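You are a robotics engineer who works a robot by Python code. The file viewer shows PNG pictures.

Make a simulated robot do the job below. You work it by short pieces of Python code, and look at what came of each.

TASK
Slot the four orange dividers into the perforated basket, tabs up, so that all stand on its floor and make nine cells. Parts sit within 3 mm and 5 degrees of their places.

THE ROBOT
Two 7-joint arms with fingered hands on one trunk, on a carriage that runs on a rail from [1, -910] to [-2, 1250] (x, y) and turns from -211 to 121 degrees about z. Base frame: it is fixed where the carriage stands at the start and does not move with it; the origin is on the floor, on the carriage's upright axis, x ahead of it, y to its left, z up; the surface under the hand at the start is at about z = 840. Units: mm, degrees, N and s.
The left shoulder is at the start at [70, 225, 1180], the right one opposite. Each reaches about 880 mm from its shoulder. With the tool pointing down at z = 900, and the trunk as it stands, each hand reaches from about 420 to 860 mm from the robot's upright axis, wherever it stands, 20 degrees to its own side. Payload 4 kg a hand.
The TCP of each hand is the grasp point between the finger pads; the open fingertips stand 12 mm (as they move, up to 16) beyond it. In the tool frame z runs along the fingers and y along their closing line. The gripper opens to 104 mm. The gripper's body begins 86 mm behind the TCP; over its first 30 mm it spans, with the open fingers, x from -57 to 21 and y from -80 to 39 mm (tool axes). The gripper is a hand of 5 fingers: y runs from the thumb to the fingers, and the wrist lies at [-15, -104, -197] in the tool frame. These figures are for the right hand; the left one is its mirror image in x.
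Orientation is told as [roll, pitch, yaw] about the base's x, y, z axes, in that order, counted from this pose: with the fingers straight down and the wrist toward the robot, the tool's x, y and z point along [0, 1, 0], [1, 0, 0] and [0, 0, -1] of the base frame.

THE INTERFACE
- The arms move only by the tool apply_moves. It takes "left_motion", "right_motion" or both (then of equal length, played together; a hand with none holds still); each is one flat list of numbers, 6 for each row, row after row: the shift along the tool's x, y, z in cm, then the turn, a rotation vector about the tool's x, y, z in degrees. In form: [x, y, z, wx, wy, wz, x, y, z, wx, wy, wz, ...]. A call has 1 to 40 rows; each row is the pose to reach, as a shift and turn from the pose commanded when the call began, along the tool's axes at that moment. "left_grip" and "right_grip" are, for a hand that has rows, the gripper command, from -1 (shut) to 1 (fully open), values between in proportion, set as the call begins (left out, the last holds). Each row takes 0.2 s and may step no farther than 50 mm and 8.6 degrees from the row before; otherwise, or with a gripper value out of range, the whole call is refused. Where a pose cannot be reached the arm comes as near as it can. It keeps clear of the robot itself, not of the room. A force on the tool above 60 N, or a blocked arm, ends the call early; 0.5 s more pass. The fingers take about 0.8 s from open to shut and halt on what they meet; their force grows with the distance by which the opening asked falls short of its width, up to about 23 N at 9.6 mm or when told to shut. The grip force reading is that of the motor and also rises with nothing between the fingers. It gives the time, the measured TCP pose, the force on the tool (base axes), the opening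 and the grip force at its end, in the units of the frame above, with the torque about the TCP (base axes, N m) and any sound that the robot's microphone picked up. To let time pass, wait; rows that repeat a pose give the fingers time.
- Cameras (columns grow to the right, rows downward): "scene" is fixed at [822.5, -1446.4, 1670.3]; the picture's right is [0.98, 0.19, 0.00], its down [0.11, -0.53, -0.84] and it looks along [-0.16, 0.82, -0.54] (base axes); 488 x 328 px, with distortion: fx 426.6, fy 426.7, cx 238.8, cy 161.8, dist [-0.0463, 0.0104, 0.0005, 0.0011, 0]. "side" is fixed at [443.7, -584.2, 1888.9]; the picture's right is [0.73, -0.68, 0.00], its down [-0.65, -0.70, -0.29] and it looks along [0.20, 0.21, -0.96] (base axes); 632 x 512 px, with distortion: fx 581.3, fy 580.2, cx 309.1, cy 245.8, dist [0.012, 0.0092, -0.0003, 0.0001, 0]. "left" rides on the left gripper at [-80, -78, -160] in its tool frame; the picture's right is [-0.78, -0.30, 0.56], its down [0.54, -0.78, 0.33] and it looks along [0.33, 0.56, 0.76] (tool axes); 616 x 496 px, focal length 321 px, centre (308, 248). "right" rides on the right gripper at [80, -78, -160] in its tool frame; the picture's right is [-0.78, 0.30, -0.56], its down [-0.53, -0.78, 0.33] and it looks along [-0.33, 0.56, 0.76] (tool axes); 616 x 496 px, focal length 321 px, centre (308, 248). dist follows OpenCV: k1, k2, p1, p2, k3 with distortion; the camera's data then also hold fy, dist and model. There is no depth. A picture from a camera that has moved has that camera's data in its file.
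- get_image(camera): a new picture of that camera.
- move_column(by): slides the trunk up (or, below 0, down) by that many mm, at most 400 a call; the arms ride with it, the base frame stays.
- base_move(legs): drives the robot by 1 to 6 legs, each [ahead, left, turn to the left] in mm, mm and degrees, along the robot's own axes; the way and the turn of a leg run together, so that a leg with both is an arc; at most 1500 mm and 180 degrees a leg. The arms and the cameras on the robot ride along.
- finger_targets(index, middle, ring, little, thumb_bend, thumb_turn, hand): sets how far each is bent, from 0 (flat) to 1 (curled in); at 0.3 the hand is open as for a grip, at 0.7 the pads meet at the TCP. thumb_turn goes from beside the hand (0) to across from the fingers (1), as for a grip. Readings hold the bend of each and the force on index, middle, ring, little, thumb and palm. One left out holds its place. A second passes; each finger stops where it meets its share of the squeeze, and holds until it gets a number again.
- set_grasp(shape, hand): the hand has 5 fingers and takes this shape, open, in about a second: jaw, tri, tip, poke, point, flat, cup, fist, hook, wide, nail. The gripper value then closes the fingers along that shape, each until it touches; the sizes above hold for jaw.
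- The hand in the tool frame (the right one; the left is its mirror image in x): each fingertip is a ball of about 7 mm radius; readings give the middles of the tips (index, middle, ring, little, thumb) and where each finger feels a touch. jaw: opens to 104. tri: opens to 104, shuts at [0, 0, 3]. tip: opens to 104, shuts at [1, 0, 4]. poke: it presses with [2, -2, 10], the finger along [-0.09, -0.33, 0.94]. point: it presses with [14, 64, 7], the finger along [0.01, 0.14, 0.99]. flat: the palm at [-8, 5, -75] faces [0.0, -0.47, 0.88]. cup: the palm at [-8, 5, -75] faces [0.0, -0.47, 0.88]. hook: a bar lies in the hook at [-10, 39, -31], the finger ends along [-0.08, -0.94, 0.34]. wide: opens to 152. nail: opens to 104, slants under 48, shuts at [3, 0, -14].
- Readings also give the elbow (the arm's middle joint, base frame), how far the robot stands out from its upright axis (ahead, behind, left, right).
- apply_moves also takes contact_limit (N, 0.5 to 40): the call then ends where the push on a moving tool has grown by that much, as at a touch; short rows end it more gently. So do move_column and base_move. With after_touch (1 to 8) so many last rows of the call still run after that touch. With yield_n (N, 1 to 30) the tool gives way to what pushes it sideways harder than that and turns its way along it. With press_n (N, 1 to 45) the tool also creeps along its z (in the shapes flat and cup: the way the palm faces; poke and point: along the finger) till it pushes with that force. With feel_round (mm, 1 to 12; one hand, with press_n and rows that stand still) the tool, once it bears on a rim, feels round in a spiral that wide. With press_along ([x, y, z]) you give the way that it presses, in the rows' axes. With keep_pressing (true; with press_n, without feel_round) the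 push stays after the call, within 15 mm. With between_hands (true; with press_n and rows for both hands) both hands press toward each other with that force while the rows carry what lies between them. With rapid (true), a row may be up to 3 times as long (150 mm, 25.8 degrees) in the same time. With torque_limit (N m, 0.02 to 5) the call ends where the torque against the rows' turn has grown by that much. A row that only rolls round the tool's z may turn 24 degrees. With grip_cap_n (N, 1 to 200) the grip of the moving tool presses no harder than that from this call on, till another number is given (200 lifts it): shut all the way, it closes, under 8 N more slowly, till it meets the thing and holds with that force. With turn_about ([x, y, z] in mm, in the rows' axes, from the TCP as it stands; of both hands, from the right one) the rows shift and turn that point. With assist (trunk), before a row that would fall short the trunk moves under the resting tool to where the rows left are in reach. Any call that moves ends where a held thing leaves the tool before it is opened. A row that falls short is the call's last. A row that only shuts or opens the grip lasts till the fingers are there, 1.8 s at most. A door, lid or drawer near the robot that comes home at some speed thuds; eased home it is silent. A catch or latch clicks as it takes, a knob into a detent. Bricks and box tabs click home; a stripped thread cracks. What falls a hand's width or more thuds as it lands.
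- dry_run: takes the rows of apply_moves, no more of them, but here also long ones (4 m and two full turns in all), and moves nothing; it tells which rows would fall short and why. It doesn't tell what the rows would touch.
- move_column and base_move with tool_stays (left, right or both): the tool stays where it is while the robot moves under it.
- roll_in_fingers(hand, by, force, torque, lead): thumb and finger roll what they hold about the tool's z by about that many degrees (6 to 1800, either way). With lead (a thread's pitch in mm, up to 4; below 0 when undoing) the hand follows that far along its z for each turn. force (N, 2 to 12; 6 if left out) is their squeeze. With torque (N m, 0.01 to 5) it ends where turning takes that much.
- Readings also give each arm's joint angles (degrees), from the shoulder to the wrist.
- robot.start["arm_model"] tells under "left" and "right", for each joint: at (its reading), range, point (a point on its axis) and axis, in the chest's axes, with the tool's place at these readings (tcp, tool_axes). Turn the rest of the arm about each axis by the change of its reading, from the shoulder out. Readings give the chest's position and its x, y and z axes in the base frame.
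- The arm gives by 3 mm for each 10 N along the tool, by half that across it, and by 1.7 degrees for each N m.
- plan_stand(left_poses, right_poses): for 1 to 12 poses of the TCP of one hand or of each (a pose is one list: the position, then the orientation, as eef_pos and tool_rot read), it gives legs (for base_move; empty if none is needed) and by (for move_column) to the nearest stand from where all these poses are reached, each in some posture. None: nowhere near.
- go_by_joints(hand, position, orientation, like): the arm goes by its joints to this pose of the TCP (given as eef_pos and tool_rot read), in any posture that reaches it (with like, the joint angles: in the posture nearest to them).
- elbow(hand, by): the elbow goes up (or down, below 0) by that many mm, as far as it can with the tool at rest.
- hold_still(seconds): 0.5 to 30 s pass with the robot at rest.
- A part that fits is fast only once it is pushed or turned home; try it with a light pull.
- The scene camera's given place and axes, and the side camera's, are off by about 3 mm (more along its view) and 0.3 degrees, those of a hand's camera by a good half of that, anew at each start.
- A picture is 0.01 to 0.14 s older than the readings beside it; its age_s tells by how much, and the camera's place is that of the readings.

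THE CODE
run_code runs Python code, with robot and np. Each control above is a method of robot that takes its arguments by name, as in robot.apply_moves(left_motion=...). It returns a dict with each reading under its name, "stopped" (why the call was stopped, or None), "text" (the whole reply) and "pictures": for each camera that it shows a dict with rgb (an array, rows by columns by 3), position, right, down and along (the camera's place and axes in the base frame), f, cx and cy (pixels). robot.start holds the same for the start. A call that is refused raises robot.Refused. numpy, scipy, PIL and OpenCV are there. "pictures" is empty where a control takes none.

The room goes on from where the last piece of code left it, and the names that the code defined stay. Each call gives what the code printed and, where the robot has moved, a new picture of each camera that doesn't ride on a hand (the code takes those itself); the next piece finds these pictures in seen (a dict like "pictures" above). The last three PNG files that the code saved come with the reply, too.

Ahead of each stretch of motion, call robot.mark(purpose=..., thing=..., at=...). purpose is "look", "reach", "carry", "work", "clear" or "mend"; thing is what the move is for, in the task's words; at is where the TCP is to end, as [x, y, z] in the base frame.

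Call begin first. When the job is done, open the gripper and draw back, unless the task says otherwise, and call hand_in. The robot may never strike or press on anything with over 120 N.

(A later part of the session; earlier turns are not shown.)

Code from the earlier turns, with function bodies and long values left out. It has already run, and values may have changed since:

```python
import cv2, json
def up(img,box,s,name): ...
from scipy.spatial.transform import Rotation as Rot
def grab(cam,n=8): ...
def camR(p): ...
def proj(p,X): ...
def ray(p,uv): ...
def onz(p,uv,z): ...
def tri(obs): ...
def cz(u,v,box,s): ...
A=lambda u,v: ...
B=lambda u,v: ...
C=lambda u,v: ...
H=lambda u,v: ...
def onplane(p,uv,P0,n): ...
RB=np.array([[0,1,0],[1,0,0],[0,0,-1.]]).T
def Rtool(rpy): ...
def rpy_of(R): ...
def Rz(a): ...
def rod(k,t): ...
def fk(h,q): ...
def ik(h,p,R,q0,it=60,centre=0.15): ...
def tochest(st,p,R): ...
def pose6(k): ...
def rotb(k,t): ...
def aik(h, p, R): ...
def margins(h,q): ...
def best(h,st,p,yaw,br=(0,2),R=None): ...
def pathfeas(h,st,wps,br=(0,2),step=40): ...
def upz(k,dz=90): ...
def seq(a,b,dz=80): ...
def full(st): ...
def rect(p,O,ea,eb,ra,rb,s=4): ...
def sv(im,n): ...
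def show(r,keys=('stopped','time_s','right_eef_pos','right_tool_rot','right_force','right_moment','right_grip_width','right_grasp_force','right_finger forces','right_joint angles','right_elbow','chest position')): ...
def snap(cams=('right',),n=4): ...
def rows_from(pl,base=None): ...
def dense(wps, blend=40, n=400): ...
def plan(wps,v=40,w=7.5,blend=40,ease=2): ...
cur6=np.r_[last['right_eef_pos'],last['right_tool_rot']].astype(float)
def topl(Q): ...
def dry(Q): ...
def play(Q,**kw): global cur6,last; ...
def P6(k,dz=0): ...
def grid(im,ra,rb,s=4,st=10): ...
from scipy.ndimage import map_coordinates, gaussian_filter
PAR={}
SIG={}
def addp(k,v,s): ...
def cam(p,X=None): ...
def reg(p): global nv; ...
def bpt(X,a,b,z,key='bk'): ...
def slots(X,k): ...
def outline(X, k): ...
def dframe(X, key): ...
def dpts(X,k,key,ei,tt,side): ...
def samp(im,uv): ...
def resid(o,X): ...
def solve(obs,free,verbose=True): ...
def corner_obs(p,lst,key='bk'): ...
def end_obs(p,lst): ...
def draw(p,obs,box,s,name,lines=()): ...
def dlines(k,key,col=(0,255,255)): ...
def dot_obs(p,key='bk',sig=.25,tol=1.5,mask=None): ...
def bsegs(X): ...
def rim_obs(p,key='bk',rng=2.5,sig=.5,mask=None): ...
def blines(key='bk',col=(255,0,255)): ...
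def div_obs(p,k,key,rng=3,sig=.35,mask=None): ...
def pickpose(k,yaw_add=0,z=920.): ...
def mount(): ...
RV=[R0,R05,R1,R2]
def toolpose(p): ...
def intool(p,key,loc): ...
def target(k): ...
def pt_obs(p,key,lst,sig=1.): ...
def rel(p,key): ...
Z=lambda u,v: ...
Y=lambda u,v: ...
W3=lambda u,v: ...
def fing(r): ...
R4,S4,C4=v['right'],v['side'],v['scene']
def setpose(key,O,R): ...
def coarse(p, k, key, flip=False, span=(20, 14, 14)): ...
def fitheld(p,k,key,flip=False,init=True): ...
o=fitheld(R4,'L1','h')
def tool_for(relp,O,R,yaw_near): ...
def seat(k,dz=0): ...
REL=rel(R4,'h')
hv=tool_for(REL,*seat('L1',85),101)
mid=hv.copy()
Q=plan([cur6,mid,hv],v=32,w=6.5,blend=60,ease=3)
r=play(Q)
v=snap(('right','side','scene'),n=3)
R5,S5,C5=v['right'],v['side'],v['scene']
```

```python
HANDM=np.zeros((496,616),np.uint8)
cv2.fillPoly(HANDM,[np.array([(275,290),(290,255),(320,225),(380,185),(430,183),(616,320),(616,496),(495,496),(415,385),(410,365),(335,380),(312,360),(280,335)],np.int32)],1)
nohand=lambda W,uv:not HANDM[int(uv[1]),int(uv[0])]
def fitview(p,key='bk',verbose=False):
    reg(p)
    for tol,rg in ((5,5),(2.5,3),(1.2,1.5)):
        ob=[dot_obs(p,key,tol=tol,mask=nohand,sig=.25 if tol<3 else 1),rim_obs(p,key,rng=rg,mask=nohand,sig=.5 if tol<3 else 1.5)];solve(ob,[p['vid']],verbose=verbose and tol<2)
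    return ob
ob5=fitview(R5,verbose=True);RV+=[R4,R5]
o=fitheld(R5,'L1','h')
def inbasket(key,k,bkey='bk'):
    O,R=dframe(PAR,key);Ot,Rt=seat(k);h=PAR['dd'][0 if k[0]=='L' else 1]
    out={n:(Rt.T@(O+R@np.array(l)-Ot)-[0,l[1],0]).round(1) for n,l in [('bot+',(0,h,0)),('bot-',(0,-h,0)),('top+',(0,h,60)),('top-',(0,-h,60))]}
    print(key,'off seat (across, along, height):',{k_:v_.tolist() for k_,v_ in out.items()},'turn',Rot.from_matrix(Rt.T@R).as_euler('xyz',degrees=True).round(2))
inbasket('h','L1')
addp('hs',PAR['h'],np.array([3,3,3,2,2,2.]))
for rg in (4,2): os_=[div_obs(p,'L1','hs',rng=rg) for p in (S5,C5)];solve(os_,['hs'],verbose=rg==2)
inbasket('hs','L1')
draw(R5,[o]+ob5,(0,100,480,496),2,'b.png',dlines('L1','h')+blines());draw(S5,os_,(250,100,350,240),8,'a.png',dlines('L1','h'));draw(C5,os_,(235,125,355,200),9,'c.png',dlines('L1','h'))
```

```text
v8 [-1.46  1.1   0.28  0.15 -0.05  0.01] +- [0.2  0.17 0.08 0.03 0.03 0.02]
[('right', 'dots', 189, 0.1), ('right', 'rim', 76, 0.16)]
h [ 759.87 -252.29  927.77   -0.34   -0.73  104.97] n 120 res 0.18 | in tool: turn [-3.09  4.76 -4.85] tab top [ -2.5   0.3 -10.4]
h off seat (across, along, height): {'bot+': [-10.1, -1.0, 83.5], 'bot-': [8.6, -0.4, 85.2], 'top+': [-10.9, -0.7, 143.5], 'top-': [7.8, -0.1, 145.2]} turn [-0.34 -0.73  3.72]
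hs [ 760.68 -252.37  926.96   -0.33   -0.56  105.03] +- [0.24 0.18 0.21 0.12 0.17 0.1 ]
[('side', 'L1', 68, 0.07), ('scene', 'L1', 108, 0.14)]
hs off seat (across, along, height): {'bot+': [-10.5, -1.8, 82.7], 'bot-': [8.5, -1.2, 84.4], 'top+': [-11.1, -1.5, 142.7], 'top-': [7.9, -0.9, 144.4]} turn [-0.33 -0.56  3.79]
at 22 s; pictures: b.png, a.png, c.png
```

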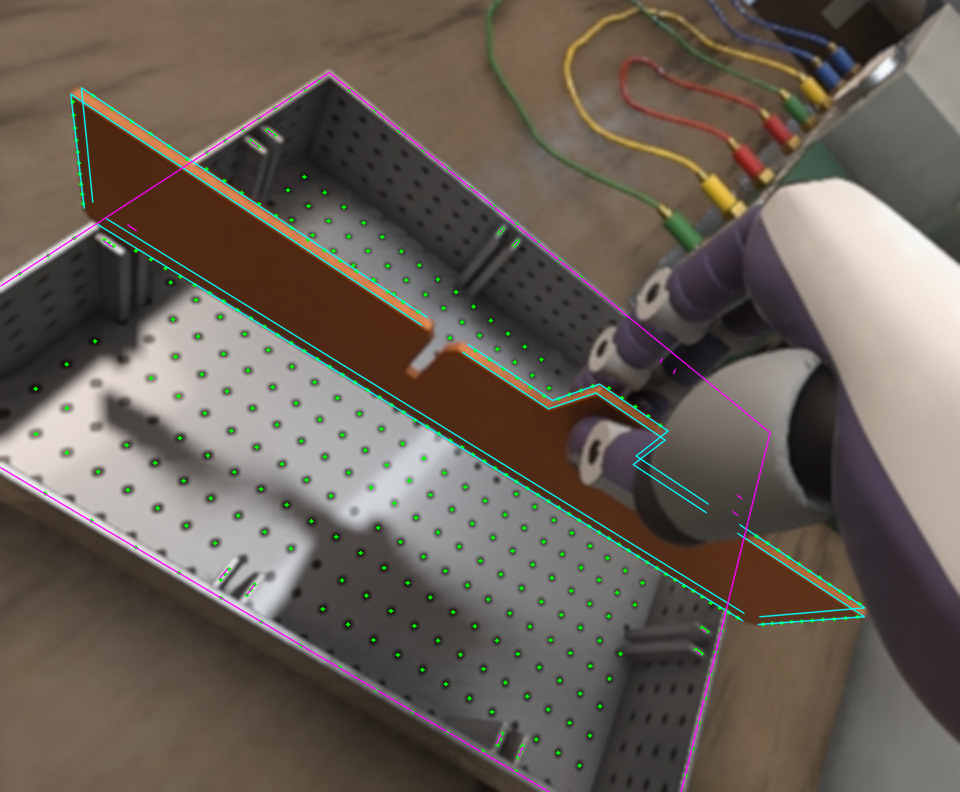

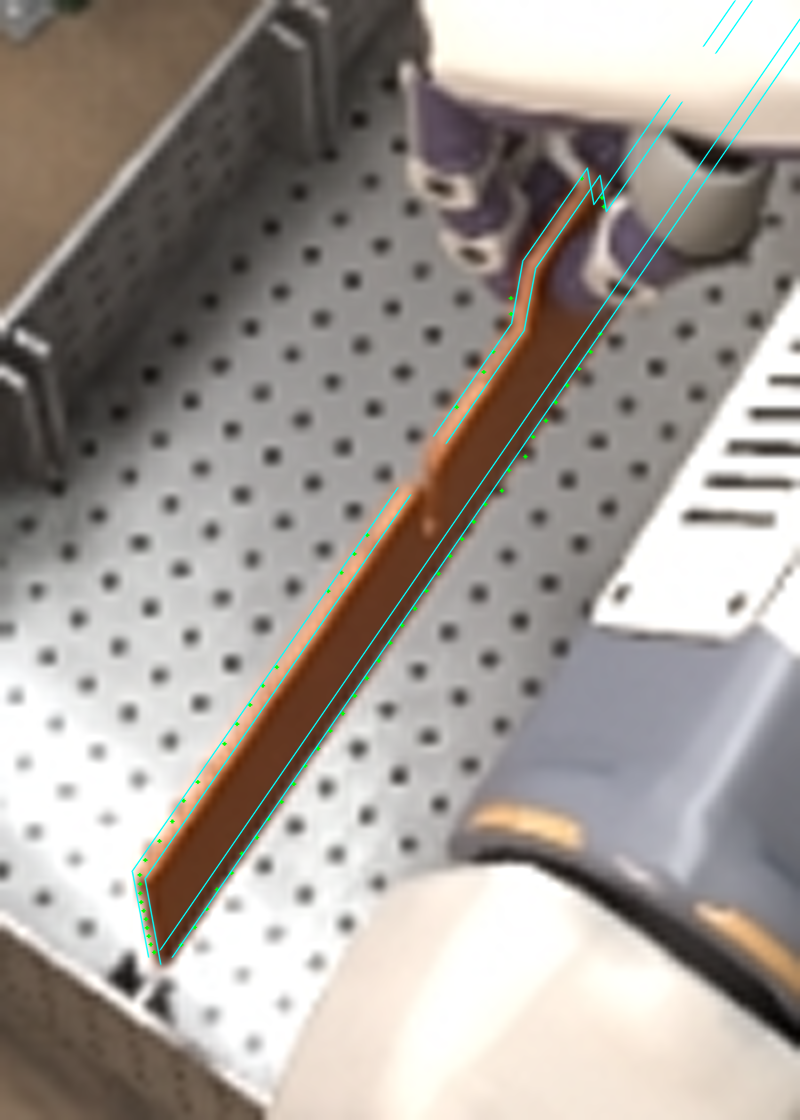

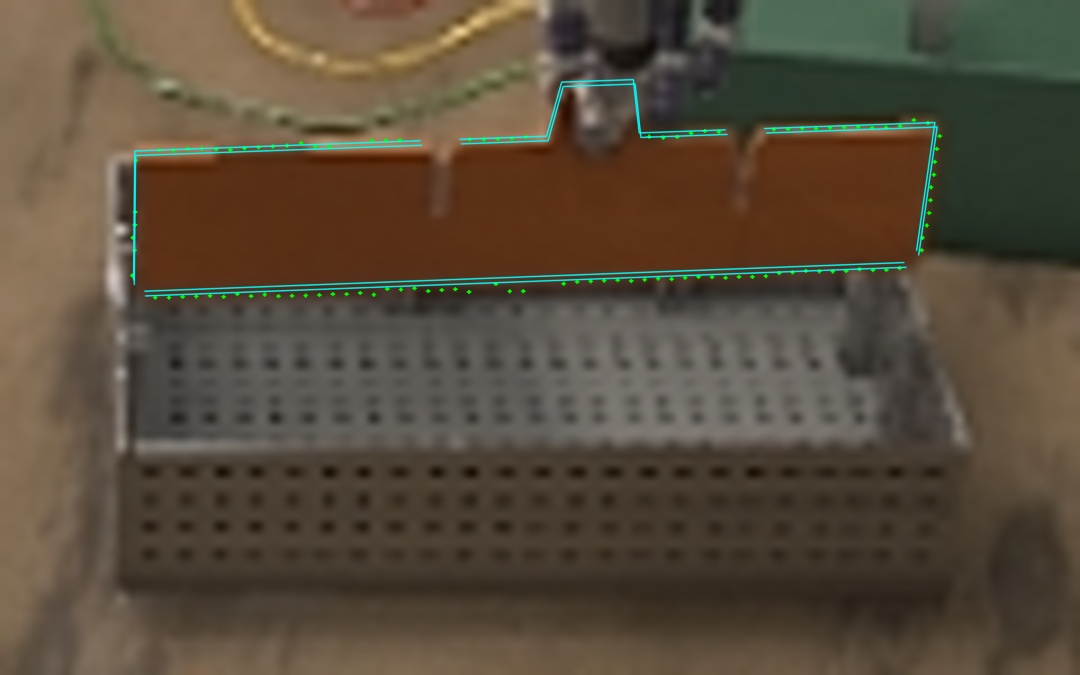

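```python
def corr(key,k,dz,base=None,off=(0,0)):
    b=cur6 if base is None else base
    O,R=dframe(PAR,key);Od,Rd=seat(k,dz);Od=Od+Rd@[off[0],off[1],0];D=Rd@R.T
    t=Od+D@(b[:3]-O);e=rpy_of(D@Rtool(b[3:]));e[2]+=360*np.round((b[5]-e[2])/360);return np.r_[t,e]
def measure(k,flip=False,init=True,fixed=('side','scene'),pics=True):
    v=snap(('right',)+tuple(fixed),n=2);p=v['right'];ob=fitview(p);RV.append(p)
    print('view',PAR[p['vid']].round(2),[len(o['uv']) for o in ob],[np.median(np.abs(resid(o,PAR))).round(2) for o in ob if len(o['uv'])])
    o=fitheld(p,k,'h',flip,init);inbasket('h',k)
    if fixed:
        addp('hs',PAR['h'],np.array([1,1,1,1,1,2.]))
        for rg in (4,2): os_=[div_obs(v[c],k,'hs',rng=rg) for c in fixed];solve(os_,['hs'],verbose=False)
        print([len(o['uv']) for o in os_],end=' ');inbasket('hs',k)
    if pics: draw(p,[o]+ob,(0,100,480,496),2,'b.png',dlines(k,'h')+blines())
    return v
g=corr('h','L1',67,off=(0,.3));print(g)
r=play(plan([cur6,g],v=8,w=1.5,ease=2));fing(r)
v=measure('L1')
```

```text
[ 775.    -247.128  981.704    2.658   -4.913  105.78 ]
{'stopped': None, 'time_s': 23.6, 'eef_pos': [776.1, -247.4, 980.6], 'tool_rot': [2.6, -5.0, 105.9], 'force': [0.5, -0.5, -0.5], 'moment': [0.0, 0.01, -0.01], 'grip_width': 0.0, 'grasp_force': 9.8, 'finger forces': [4.5, 4.1, 0.0, 0.0, 8.7, 0.0], 'joint angles': [21.9, 70.6, -5.0, 48.7, 106.9, -91.3, -86.1], 'elbow': [519.1, -436.9, 1170.9], 'chest position': [1.3, -232.3, 1269.8]}
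   > right joints allow a turn about the tool's z of: [210.0, -30.0]
t 23.6 tips [[6.0, 5.0, 3.5], [-9.7, 3.8, 2.4], [-27.4, -1.0, 1.0], [-0.4, -7.6, 2.7]] yaw 4.4 F [4.5, 4.1, 0.0, 0.0, 8.7, 0.0] touch [[5.8, 1.0, 3.0], [-9.8, -0.5, 2.3], None, None, [-0.8, -3.0, 2.5]] bend [0.7, 0.71, 0.72, 0.72, 0.69, 1.0]
view [-0.98  0.05  0.47 -0.04 -0.04 -0.  ] [183, 72] [np.float64(0.09), np.float64(0.19)]
h [ 760.93 -250.33  908.87   -1.97   -0.67  100.84] n 117 res 0.15 | in tool: turn [-4.93  4.08 -5.15] tab top [ -1.8   0.  -10.6]
h off seat (across, along, height): {'bot+': [2.0, -2.2, 60.5], 'bot-': [-0.1, -2.0, 70.4], 'top+': [1.3, -0.1, 120.5], 'top-': [-0.8, 0.0, 130.4]} turn [-1.97 -0.67 -0.4 ]
[71, 115] hs off seat (across, along, height): {'bot+': [1.2, -2.5, 60.6], 'bot-': [0.2, -2.4, 69.9], 'top+': [0.6, -0.6, 120.5], 'top-': [-0.4, -0.4, 129.9]} turn [-1.85 -0.57 -0.17]
at 24 s; pictures: scene, side, b.png
```

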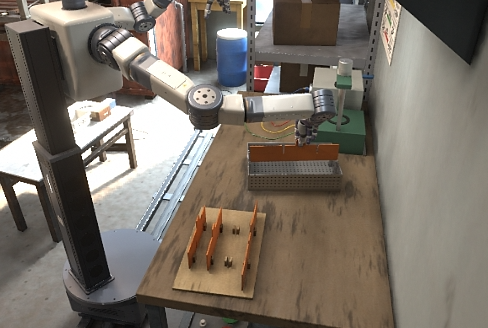

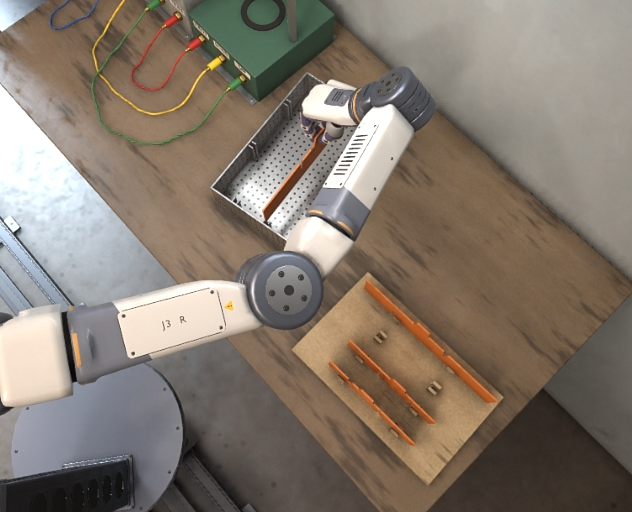

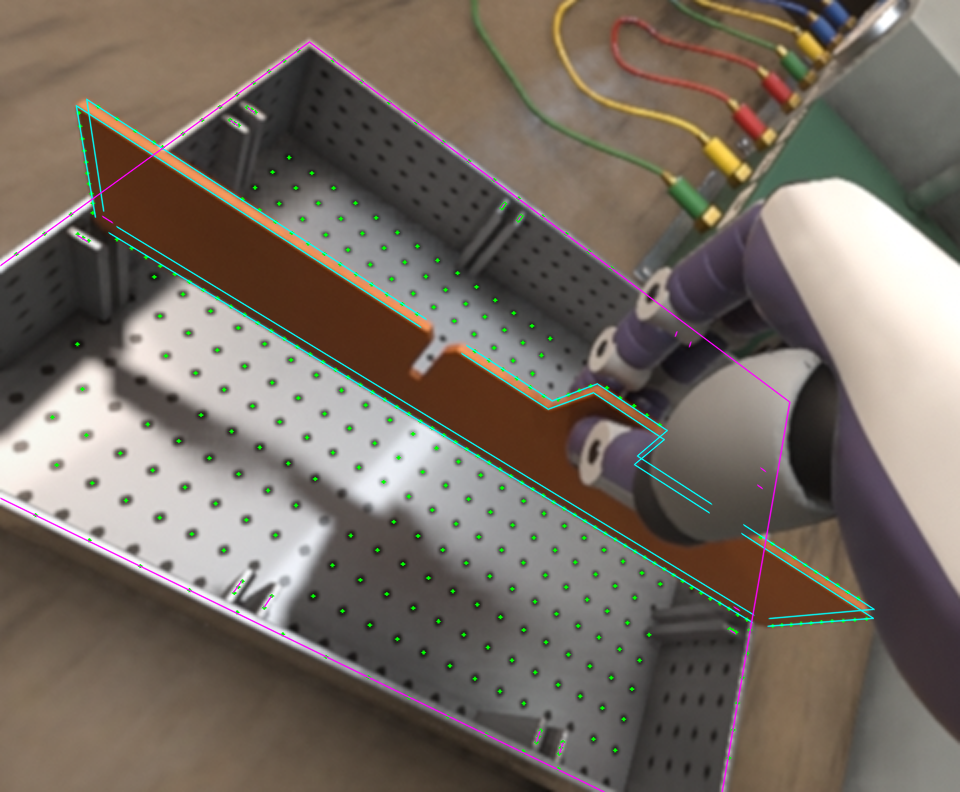

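```python
PAR['hm']=(PAR['h']*2+PAR['hs'])/3
g1=corr('hm','L1',65);g2=corr('hm','L1',46);print(cur6,g1,g2)
r=play([(cur6+g1)/2,g1]+list(plan([g1,g2],v=5,ease=1)),contact_limit=4);fing(r)
v=measure('L1')
```

```text
[ 775.    -247.128  981.704    2.658   -4.913  105.78 ] [ 775.208 -247.043  980.794    4.642   -4.437  105.953] [ 775.208 -247.043  961.794    4.642   -4.437  105.953]
{'stopped': None, 'time_s': 25.4, 'eef_pos': [775.7, -245.3, 962.1], 'tool_rot': [4.2, -4.5, 105.7], 'force': [0.3, 0.8, -1.0], 'moment': [0.0, 0.03, -0.01], 'grip_width': 0.0, 'grasp_force': 9.8, 'finger forces': [4.8, 3.5, 0.1, 0.1, 8.2, 0.0], 'joint angles': [25.6, 68.2, -7.6, 44.6, 104.2, -92.5, -87.7], 'elbow': [526.1, -425.4, 1162.0], 'chest position': [1.3, -232.2, 1269.8]}
   > right joints allow a turn about the tool's z of: [200.0, -20.0]
t 25.4 tips [[6.0, 5.0, 3.5], [-11.5, 4.0, 4.1], [-27.4, -1.0, 1.0], [0.3, -7.9, 2.6]] yaw 3.3 F [4.8, 3.5, 0.1, 0.1, 8.2, 0.0] touch [[6.2, 0.7, 3.0], [-9.9, -0.3, 4.1], None, None, [-0.5, -3.4, 3.3]] bend [0.7, 0.71, 0.72, 0.72, 0.69, 1.0]
view [-0.39 -0.72 -0.16 -0.05 -0.09 -0.04] [167, 70] [np.float64(0.09), np.float64(0.19)]
h [ 757.27 -251.54  889.53    1.13   -0.15  101.18] n 110 res 0.15 | in tool: turn [-3.45  4.15 -4.83] tab top [ -2.3  -0.1 -10.1]
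h off seat (across, along, height): {'bot+': [0.6, 1.7, 48.9], 'bot-': [0.3, 1.7, 43.3], 'top+': [0.5, 0.5, 108.9], 'top-': [0.1, 0.5, 103.3]} turn [ 1.13 -0.15 -0.07]
[65, 107] hs off seat (across, along, height): {'bot+': [0.3, 1.4, 49.2], 'bot-': [1.2, 1.5, 42.1], 'top+': [-0.0, -0.1, 109.2], 'top-': [0.9, -0.0, 102.1]} turn [ 1.41 -0.31  0.18]
at 25 s; pictures: scene, side, b.png
```

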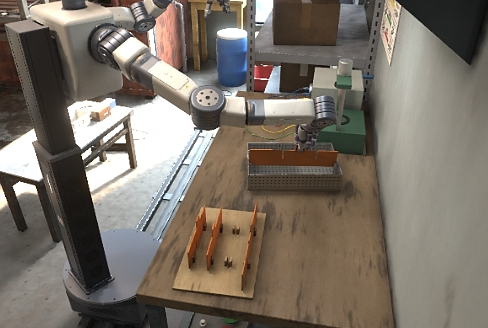

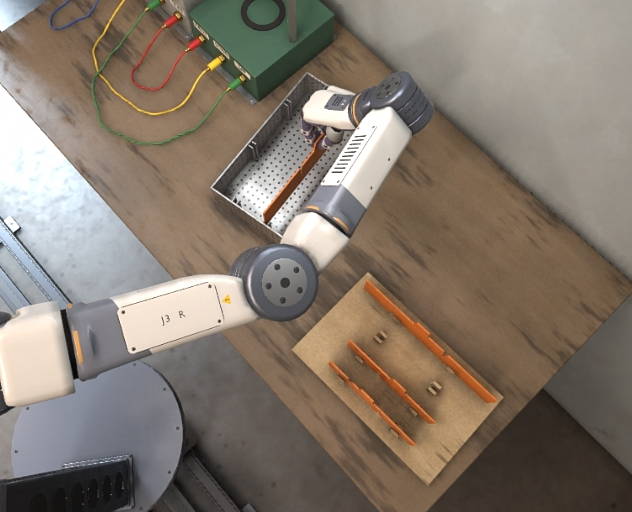

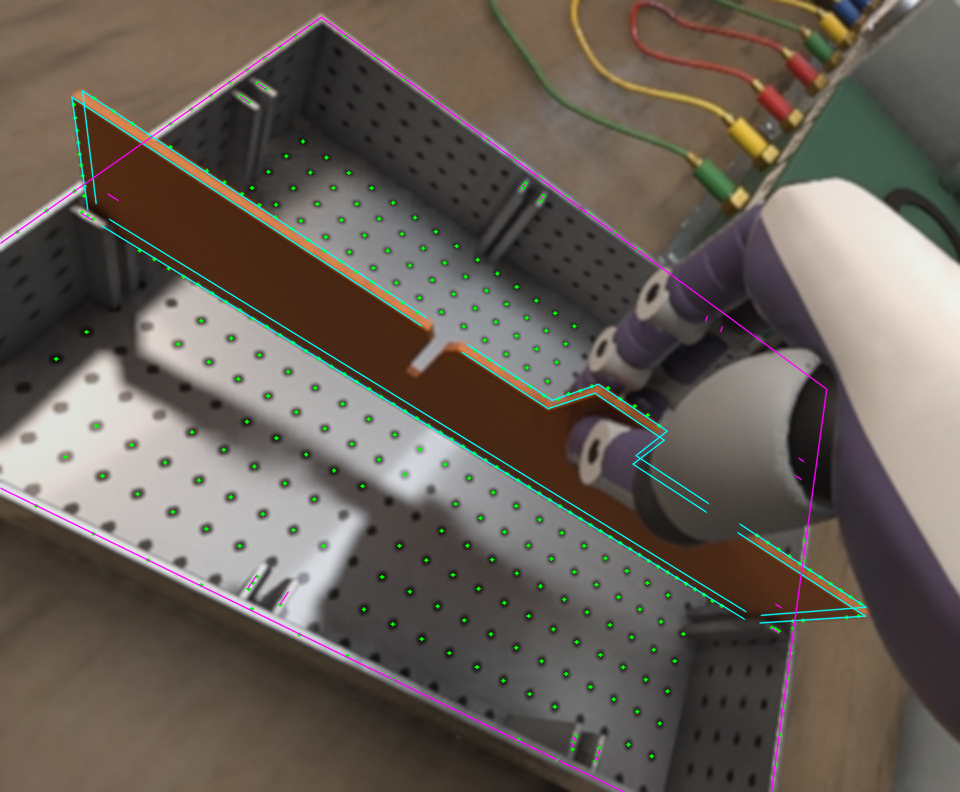

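```python
g=corr('h','L1',-1.5);print(cur6,g)
g1=g.copy();g1[2]=cur6[2]-12
r=play(plan([cur6,g1,g],v=5,ease=1,blend=5),contact_limit=3);fing(r)
v=measure('L1')
```

```text
[ 775.208 -247.043  961.794    4.642   -4.437  105.953] [ 775.524 -247.233  914.533    3.527   -4.197  106.102]
{'stopped': None, 'time_s': 27.9, 'eef_pos': [775.4, -246.8, 916.8], 'tool_rot': [3.3, -4.1, 106.2], 'force': [0.2, 0.1, 0.9], 'moment': [0.0, 0.0, -0.01], 'grip_width': 0.0, 'grasp_force': 10.3, 'finger forces': [4.8, 3.9, 0.0, 0.1, 8.6, 0.0], 'joint angles': [25.8, 64.5, -8.6, 40.0, 101.7, -89.8, -93.3], 'elbow': [521.6, -412.4, 1141.6], 'chest position': [1.0, -232.3, 1269.9]}
   > right joints allow a turn about the tool's z of: [180.0, -10.0]
t 27.9 tips [[6.0, 5.0, 3.5], [-11.5, 4.0, 4.1], [-27.4, -1.0, 1.0], [0.3, -7.9, 2.6]] yaw 3.3 F [4.8, 3.9, 0.0, 0.1, 8.6, 0.0] touch [[6.1, 1.0, 3.0], [-10.3, -1.1, 3.0], None, None, [0.1, -2.7, 3.1]] bend [0.7, 0.71, 0.72, 0.72, 0.69, 1.0]
view [-1.34  0.74  1.11  0.03 -0.05 -0.03] [172, 64] [np.float64(0.1), np.float64(0.25)]
h [ 761.17 -251.11  840.35   -0.79    1.74  100.81] n 40 res 0.08 | in tool: turn [-4.44  5.59 -5.72] tab top [-3.8  1.6 -7.4]
h off seat (across, along, height): {'bot+': [1.1, -2.2, -5.1], 'bot-': [-0.9, -2.2, -1.1], 'top+': [3.0, -1.4, 54.9], 'top-': [0.9, -1.4, 58.9]} turn [-0.79  1.74 -0.43]
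[32, 31] hs off seat (across, along, height): {'bot+': [-0.2, -1.3, -1.6], 'bot-': [2.5, -1.3, -1.4], 'top+': [0.4, -1.3, 58.4], 'top-': [3.1, -1.2, 58.6]} turn [-0.02  0.55  0.54]
at 28 s; pictures: scene, side, b.png
```

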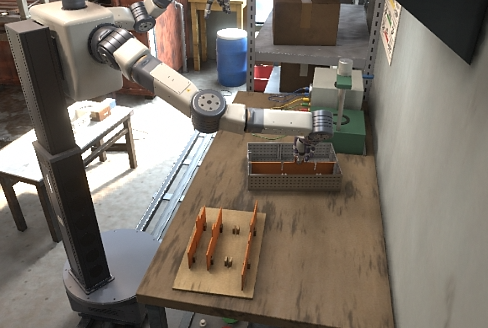

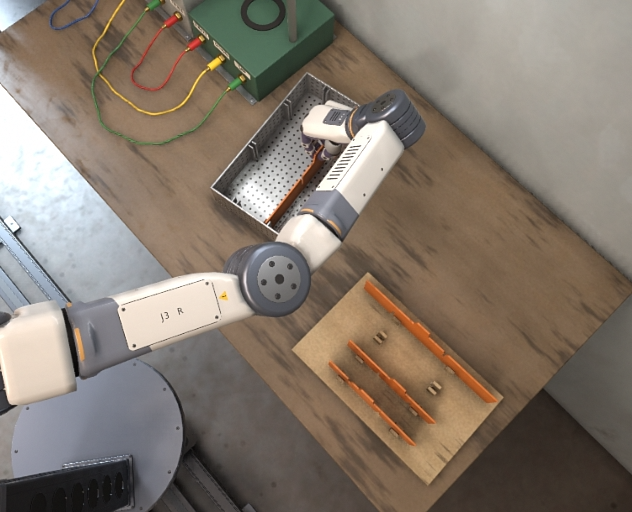

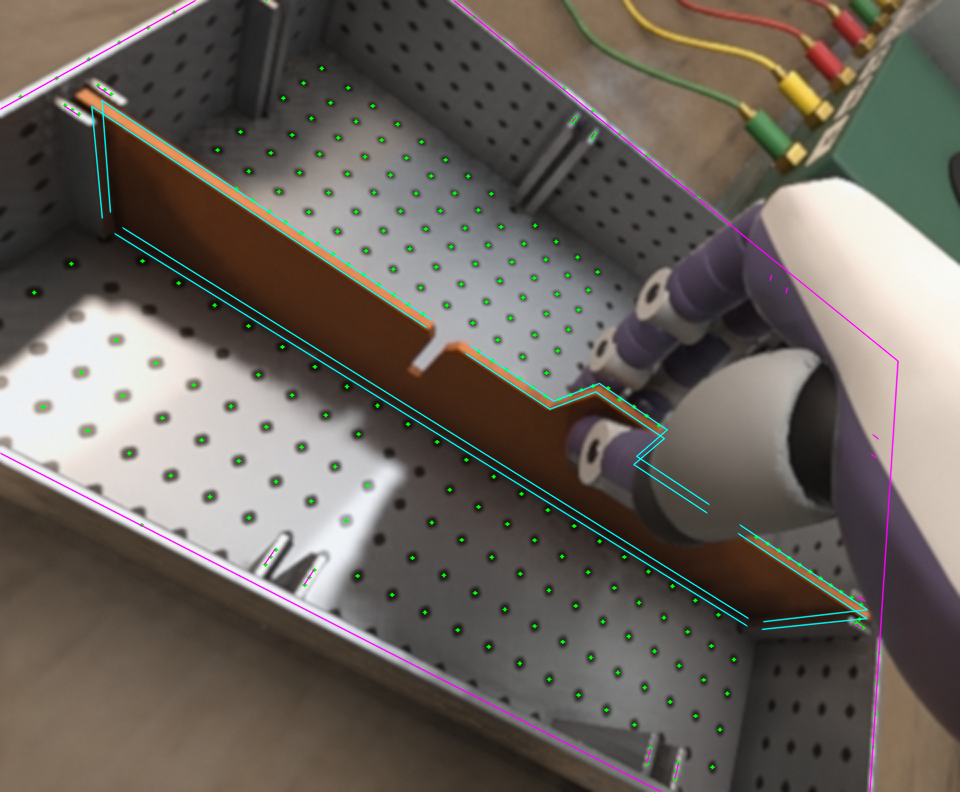

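```python
robot.mark(purpose='clear',thing='long orange divider with both slots up',at=(cur6[:3]+[0,0,70]).tolist())
r=play([cur6,cur6],right_grip=-0.35)
g=pickpose('SA');print(g)
a=cur6+[0,0,75,0,0,0];b=g+[0,0,70,0,0,0]
Q=plan([cur6,a,b,g+[0,0,25,0,0,0]],v=40,w=8,blend=[45,40],ease=2);print(len(Q));dry(Q)
r=play(Q[:4]) if False else None
robot.mark(purpose='reach',thing='short orange divider with one slot up and one down',at=g[:3].tolist())
r=play(Q)
v=snap(('right','side','scene'),n=3);R6,S6,C6=v['right'],v['side'],v['scene'];reg(R6)
draw(R6,[],(0,100,480,496),2,'b.png',dlines('SA','rSA'));draw(S6,[],(190,55,410,275),5,'a.png',blines())
```

```text
{'stopped': None, 'time_s': 29.5, 'eef_pos': [774.8, -246.9, 913.6], 'tool_rot': [3.5, -4.1, 106.2], 'force': [0.5, -0.1, -0.1], 'moment': [-0.02, 0.0, 0.03], 'grip_width': 34.0, 'grasp_force': 0.1, 'finger forces': [0.0, 0.0, 0.0, 0.1, 0.0, 0.0], 'joint angles': [25.8, 64.5, -8.6, 39.9, 101.6, -89.8, -93.4], 'elbow': [523.5, -410.7, 1146.6], 'chest position': [1.1, -232.3, 1269.8]}
   > right joints allow a turn about the tool's z of: [180.0, -10.0]
[ 538.02  -614.906  920.       0.       0.       2.667]
17
every row is in reach
right fingertips at the last pose, as now bent (base frame): [[560.0, -608.0, 941.0], [562.0, -625.0, 941.0], [564.0, -640.0, 945.0], [565.0, -655.0, 957.0], [513.0, -616.0, 942.0]]
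{'stopped': None, 'time_s': 33.8, 'eef_pos': [537.5, -615.7, 945.2], 'tool_rot': [0.3, 0.3, 2.4], 'force': [-0.6, -0.4, 0.4], 'moment': [-0.01, 0.0, -0.02], 'grip_width': 34.0, 'grasp_force': 0.0, 'finger forces': [0.1, 0.1, 0.0, 0.0, 0.1, 0.0], 'joint angles': [-47.6, 8.9, 91.2, 109.9, 61.7, -74.5, -15.8], 'elbow': [141.5, -546.7, 1046.0], 'chest position': [1.1, -232.3, 1269.6]}
   > right joints allow a turn about the tool's z of: [260.0, -130.0]
at 34 s; pictures: scene, side, b.png, a.png
```

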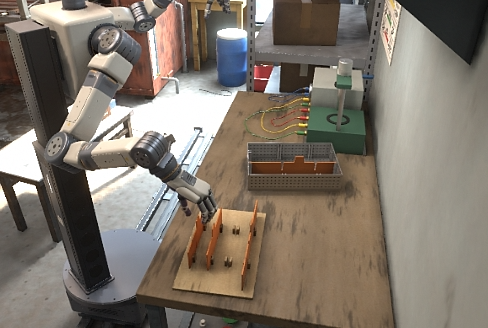

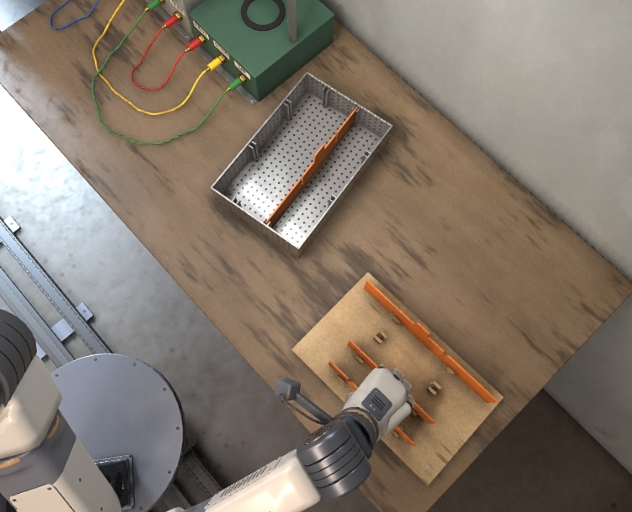

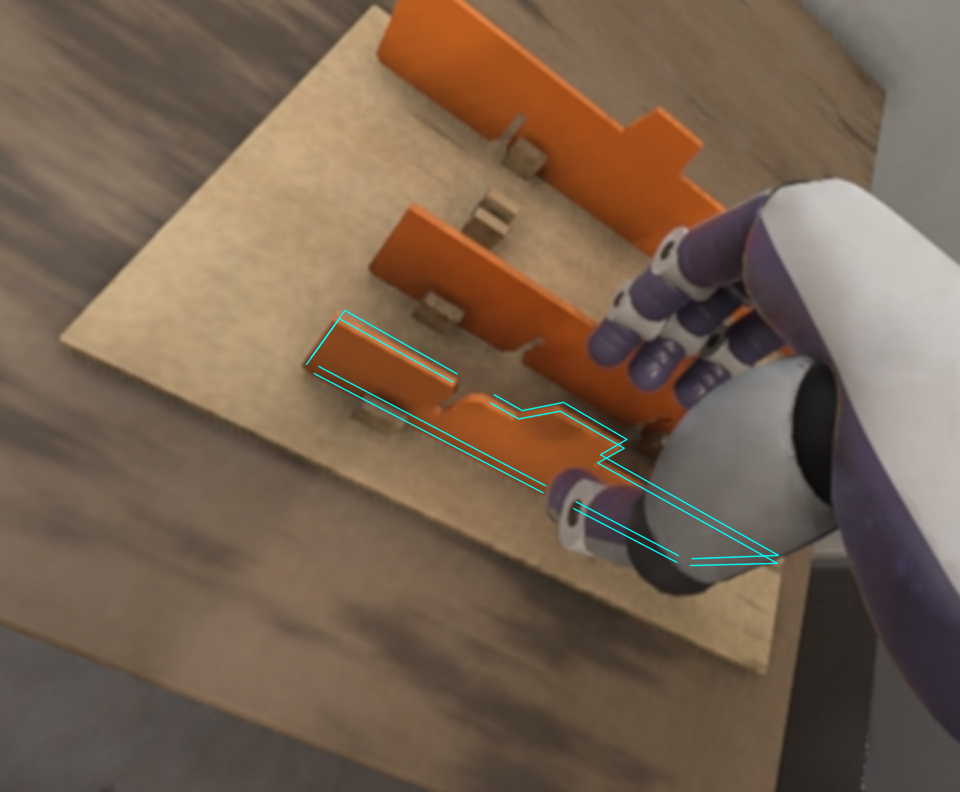

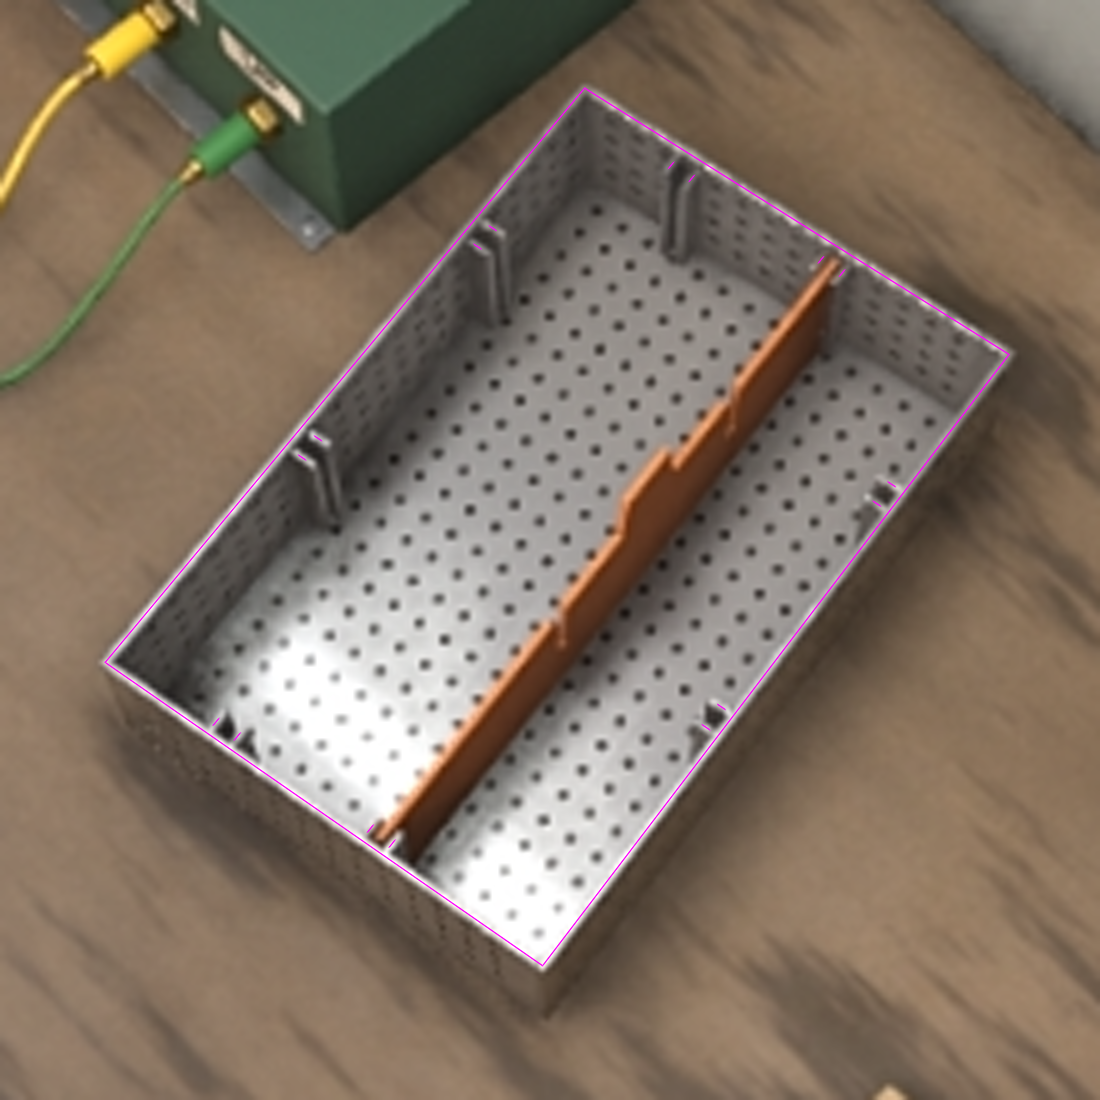

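```python
O,R=seat('L1');setpose('sL1',O,R);SIG['sL1']=np.array([2,2,2,.3,1.5,1.])
for rg in (3,2): os_=[div_obs(p,'L1','sL1',rng=rg) for p in (S6,C6)];solve(os_,['sL1'],verbose=rg==2)
inbasket('sL1','L1')
addp('bk2',PAR['bk'],20.);solve([dot_obs(S6,'bk2'),rim_obs(S6,'bk2')],['bk2']);print(PAR['bk'])
for it in range(2):
    G6=[div_obs(R6,k,'r'+k,rng=4-2*it,mask=None) for k in ['SA','SB','L2']];solve(G6,[R6['vid']],verbose=it==1)
RV.append(R6)
print(toolpose(R6)[0],rpy_of(toolpose(R6)[1]),cur6,intool(R6,'rSA',[0,13,81.7]))
for p in RV: print(p['vid'],(toolpose(p)[0]-p['tcp']).round(1),(rpy_of(toolpose(p)[1])-p['rpy']).round(2))
```

```text
sL1 [ 759.9  -251.    842.73   -0.4    -0.1   101.22] +- [0.47 0.17 0.31 0.18 0.23 0.1 ]
[('side', 'L1', 56, 0.11), ('scene', 'L1', 47, 0.14)]
sL1 off seat (across, along, height): {'bot+': [0.5, -1.0, -1.7], 'bot-': [0.4, -1.0, 0.3], 'top+': [0.4, -0.6, 58.3], 'top-': [0.3, -0.6, 60.3]} turn [-0.4  -0.1  -0.03]
bk2 [ 754.68 -229.83   11.26] +- [0.03 0.03 0.02]
[('side', 'dots', 264, 0.05), ('side', 'rim', 117, 0.07)]
[ 754.693 -229.843   11.245]
v12 [ 1.61 -0.88  0.2   0.08 -0.01  0.11] +- [0.21 0.18 0.15 0.04 0.04 0.03]
[('right', 'SA', 50, 0.13), ('right', 'SB', 44, 0.13), ('right', 'L2', 79, 0.1)]
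[ 538.056 -614.757  945.488] [0.153 0.329 2.489] [ 538.02  -614.906  945.       0.       0.       2.667] [-2.579  0.139 14.843]
v2 [ 0.5 -0.1 -0.1] [-0.03 -0.02 -0.16]
v3 [ 0.4  0.5 -1.7] [-0.07 -0.09 -0.07]
v4 [0.3 0.  0.1] [0.07 0.12 0.09]
v5 [ 1.7  0.1 -0.1] [0.1  0.2  0.01]
v6 [-0.3 -0.2 -0.2] [0.1  0.14 0.04]
v7 [-0.2  0.1 -0.1] [ 0.04  0.08 -0.01]
v8 [ 0.4 -0.  -1. ] [-0.1  -0.08  0.01]
v9 [-0.5 -0.   0.4] [-0.07  0.02 -0.11]
v10 [-0.2 -2.  -1.1] [ 0.02 -0.14 -0.03]
v11 [ 0.3 -0.5 -1.7] [-0.04 -0.08 -0.02]
v12 [0.6 0.9 0.3] [-0.15  0.03  0.09]
at 34 s; pictures: none, as the robot has not moved
```

```python
g=pickpose('SA');g[2]=919.5
r=play(plan([cur6,g],v=14,ease=1))
r=play([cur6],right_grip=-1,grip_cap_n=9);fing(r)
v=snap(('right',),n=2);draw(v['right'],[],(100,180,460,430),3,'b.png',dlines('SA','rSA'))
```

```text
{'stopped': None, 'time_s': 34.8, 'eef_pos': [537.2, -614.5, 919.7], 'tool_rot': [0.2, 0.2, 2.6], 'force': [-0.7, -0.8, -0.2], 'moment': [-0.01, 0.01, 0.05], 'grip_width': 34.0, 'grasp_force': 0.1, 'finger forces': [0.1, 0.0, 0.1, 0.0, 0.0, 0.0], 'joint angles': [-46.0, 7.7, 89.0, 108.0, 60.2, -71.8, -18.0], 'elbow': [141.7, -536.5, 1038.3], 'chest position': [1.2, -232.3, 1269.6]}
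   > right joints allow a turn about the tool's z of: [260.0, -160.0]
{'stopped': None, 'time_s': 37.0, 'eef_pos': [537.3, -614.6, 919.9], 'tool_rot': [0.2, 0.2, 2.6], 'force': [0.5, 0.4, -0.1], 'moment': [0.01, -0.03, 0.03], 'grip_width': 0.9, 'grasp_force': 8.9, 'finger forces': [5.5, 1.5, 0.0, 0.0, 6.8, 0.0], 'joint angles': [-46.0, 7.7, 89.0, 108.1, 60.2, -71.8, -17.9], 'elbow': [141.7, -536.5, 1038.3], 'chest position': [1.2, -232.3, 1269.6]}
   > right joints allow a turn about the tool's z of: [260.0, -160.0]
t 37.0 tips [[5.6, 4.0, 3.8], [-11.0, 4.6, 2.9], [-27.0, -0.9, -0.3], [-0.2, -10.2, 2.5]] yaw -2.1 F [5.5, 1.5, 0.0, 0.0, 6.8, 0.0] touch [[6.1, -1.2, 4.0], [-10.9, -1.0, 3.6], None, None, [-0.2, -4.1, 1.5]] bend [0.7, 0.71, 0.72, 0.72, 0.67, 1.0]
at 37 s; pictures: scene, side, b.png
```

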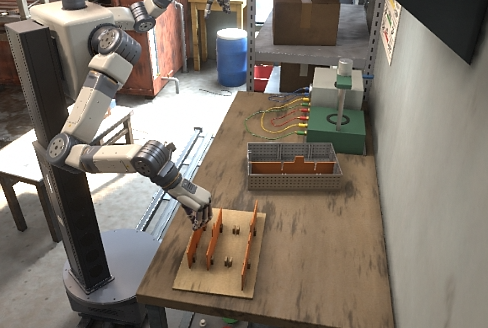

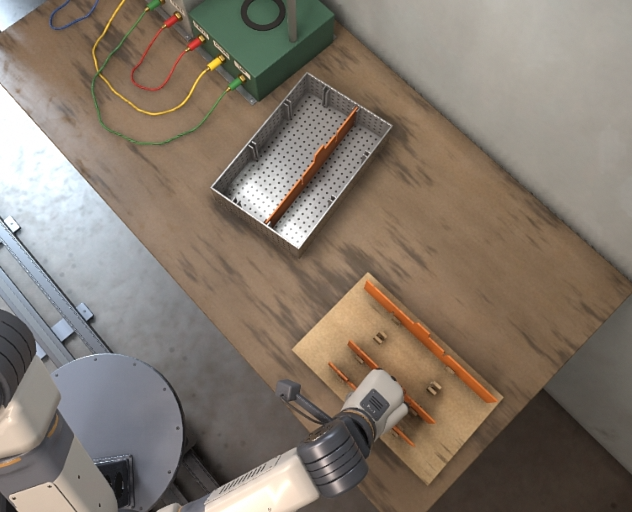

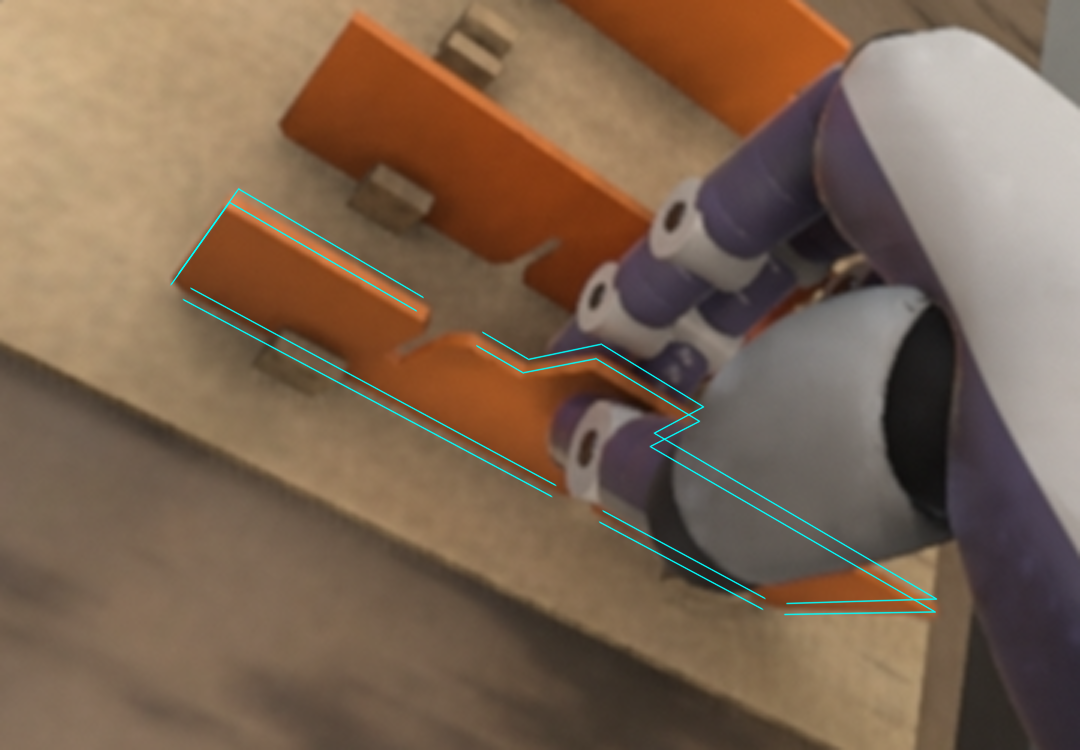

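```python
def guess_rel(k,flip=False,turn=(0,3,-3)):
    tc=np.mean([s[0] for s in slots(PAR,k)]);Ro=RB.T@Rot.from_euler('xyz',turn,degrees=True).as_matrix()@Rz(180 if flip else 0)
    return np.array([-2.5,-1,-10.7])-Ro@[0,tc,81.7],Ro
REL=guess_rel('SA');hv=tool_for(REL,*seat('SA',85),11);print(hv)
a=cur6+[0,0,108,0,0,0];b=hv.copy();b[2]=a[2]
Q=plan([cur6,a,b,hv],v=32,w=6,blend=[25,30],ease=3);print(len(Q));dry(Q)
robot.mark(purpose='carry',thing='short orange divider with one slot up and one down',at=tool_for(REL,*seat('SA',0),11)[:3].tolist())
r=play(Q);fing(r)
v=measure('SA')
draw(v['side'],[],(250,70,430,250),5,'a.png',dlines('SA','h'));
```

```text
[ 826.63  -199.797  999.479   -0.157   -2.996   14.249]
23
every row is in reach
right fingertips at the last pose, as now bent (base frame): [[829.0, -193.0, 996.0], [834.0, -209.0, 997.0], [833.0, -226.0, 1000.0], [839.0, -241.0, 1012.0], [817.0, -202.0, 997.0]]
{'stopped': None, 'time_s': 42.0, 'eef_pos': [826.8, -198.8, 1000.0], 'tool_rot': [0.2, -3.0, 13.9], 'force': [-0.2, 0.2, -0.7], 'moment': [-0.04, 0.0, 0.02], 'grip_width': 1.4, 'grasp_force': 9.1, 'finger forces': [5.0, 2.1, 0.0, 0.0, 7.1, 0.0], 'joint angles': [0.8, 68.6, 9.6, 87.5, 44.1, -66.1, 38.4], 'elbow': [497.6, -472.5, 1148.3], 'chest position': [1.2, -232.4, 1270.3]}
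   > right joints allow a turn about the tool's z of: [130.0, -100.0]
t 42.0 tips [[7.2, 3.4, 3.3], [-9.9, 5.2, 4.6], [-27.0, -0.9, -0.3], [-0.2, -10.2, 2.5]] yaw -6.0 F [5.0, 2.1, 0.0, 0.0, 7.1, 0.0] touch [[5.7, -2.2, 2.7], [-11.2, -0.6, 2.7], None, None, [1.6, -4.7, 3.6]] bend [0.71, 0.71, 0.72, 0.72, 0.67, 1.0]
view [ 0.33 -0.07  0.08 -0.08 -0.14 -0.03] [120, 50] [np.float64(0.11), np.float64(0.12)]
h [ 826.53 -211.75  927.17    3.21    1.33   18.42] n 64 res 0.16 | in tool: turn [3.47 4.47 4.52] tab top [ -3.2  -1.6 -10.6]
h off seat (across, along, height): {'bot+': [-12.7, 2.9, 89.1], 'bot-': [10.7, 4.6, 78.4], 'top+': [-10.9, -0.3, 148.9], 'top-': [12.5, 1.4, 138.3]} turn [3.21 1.33 7.17]
[45, 51] hs off seat (across, along, height): {'bot+': [-14.1, 2.4, 89.8], 'bot-': [11.1, 4.5, 78.5], 'top+': [-12.8, -1.0, 149.7], 'top-': [12.4, 1.0, 138.4]} turn [3.43 0.77 7.71]
at 42 s; pictures: scene, side, b.png, a.png
```

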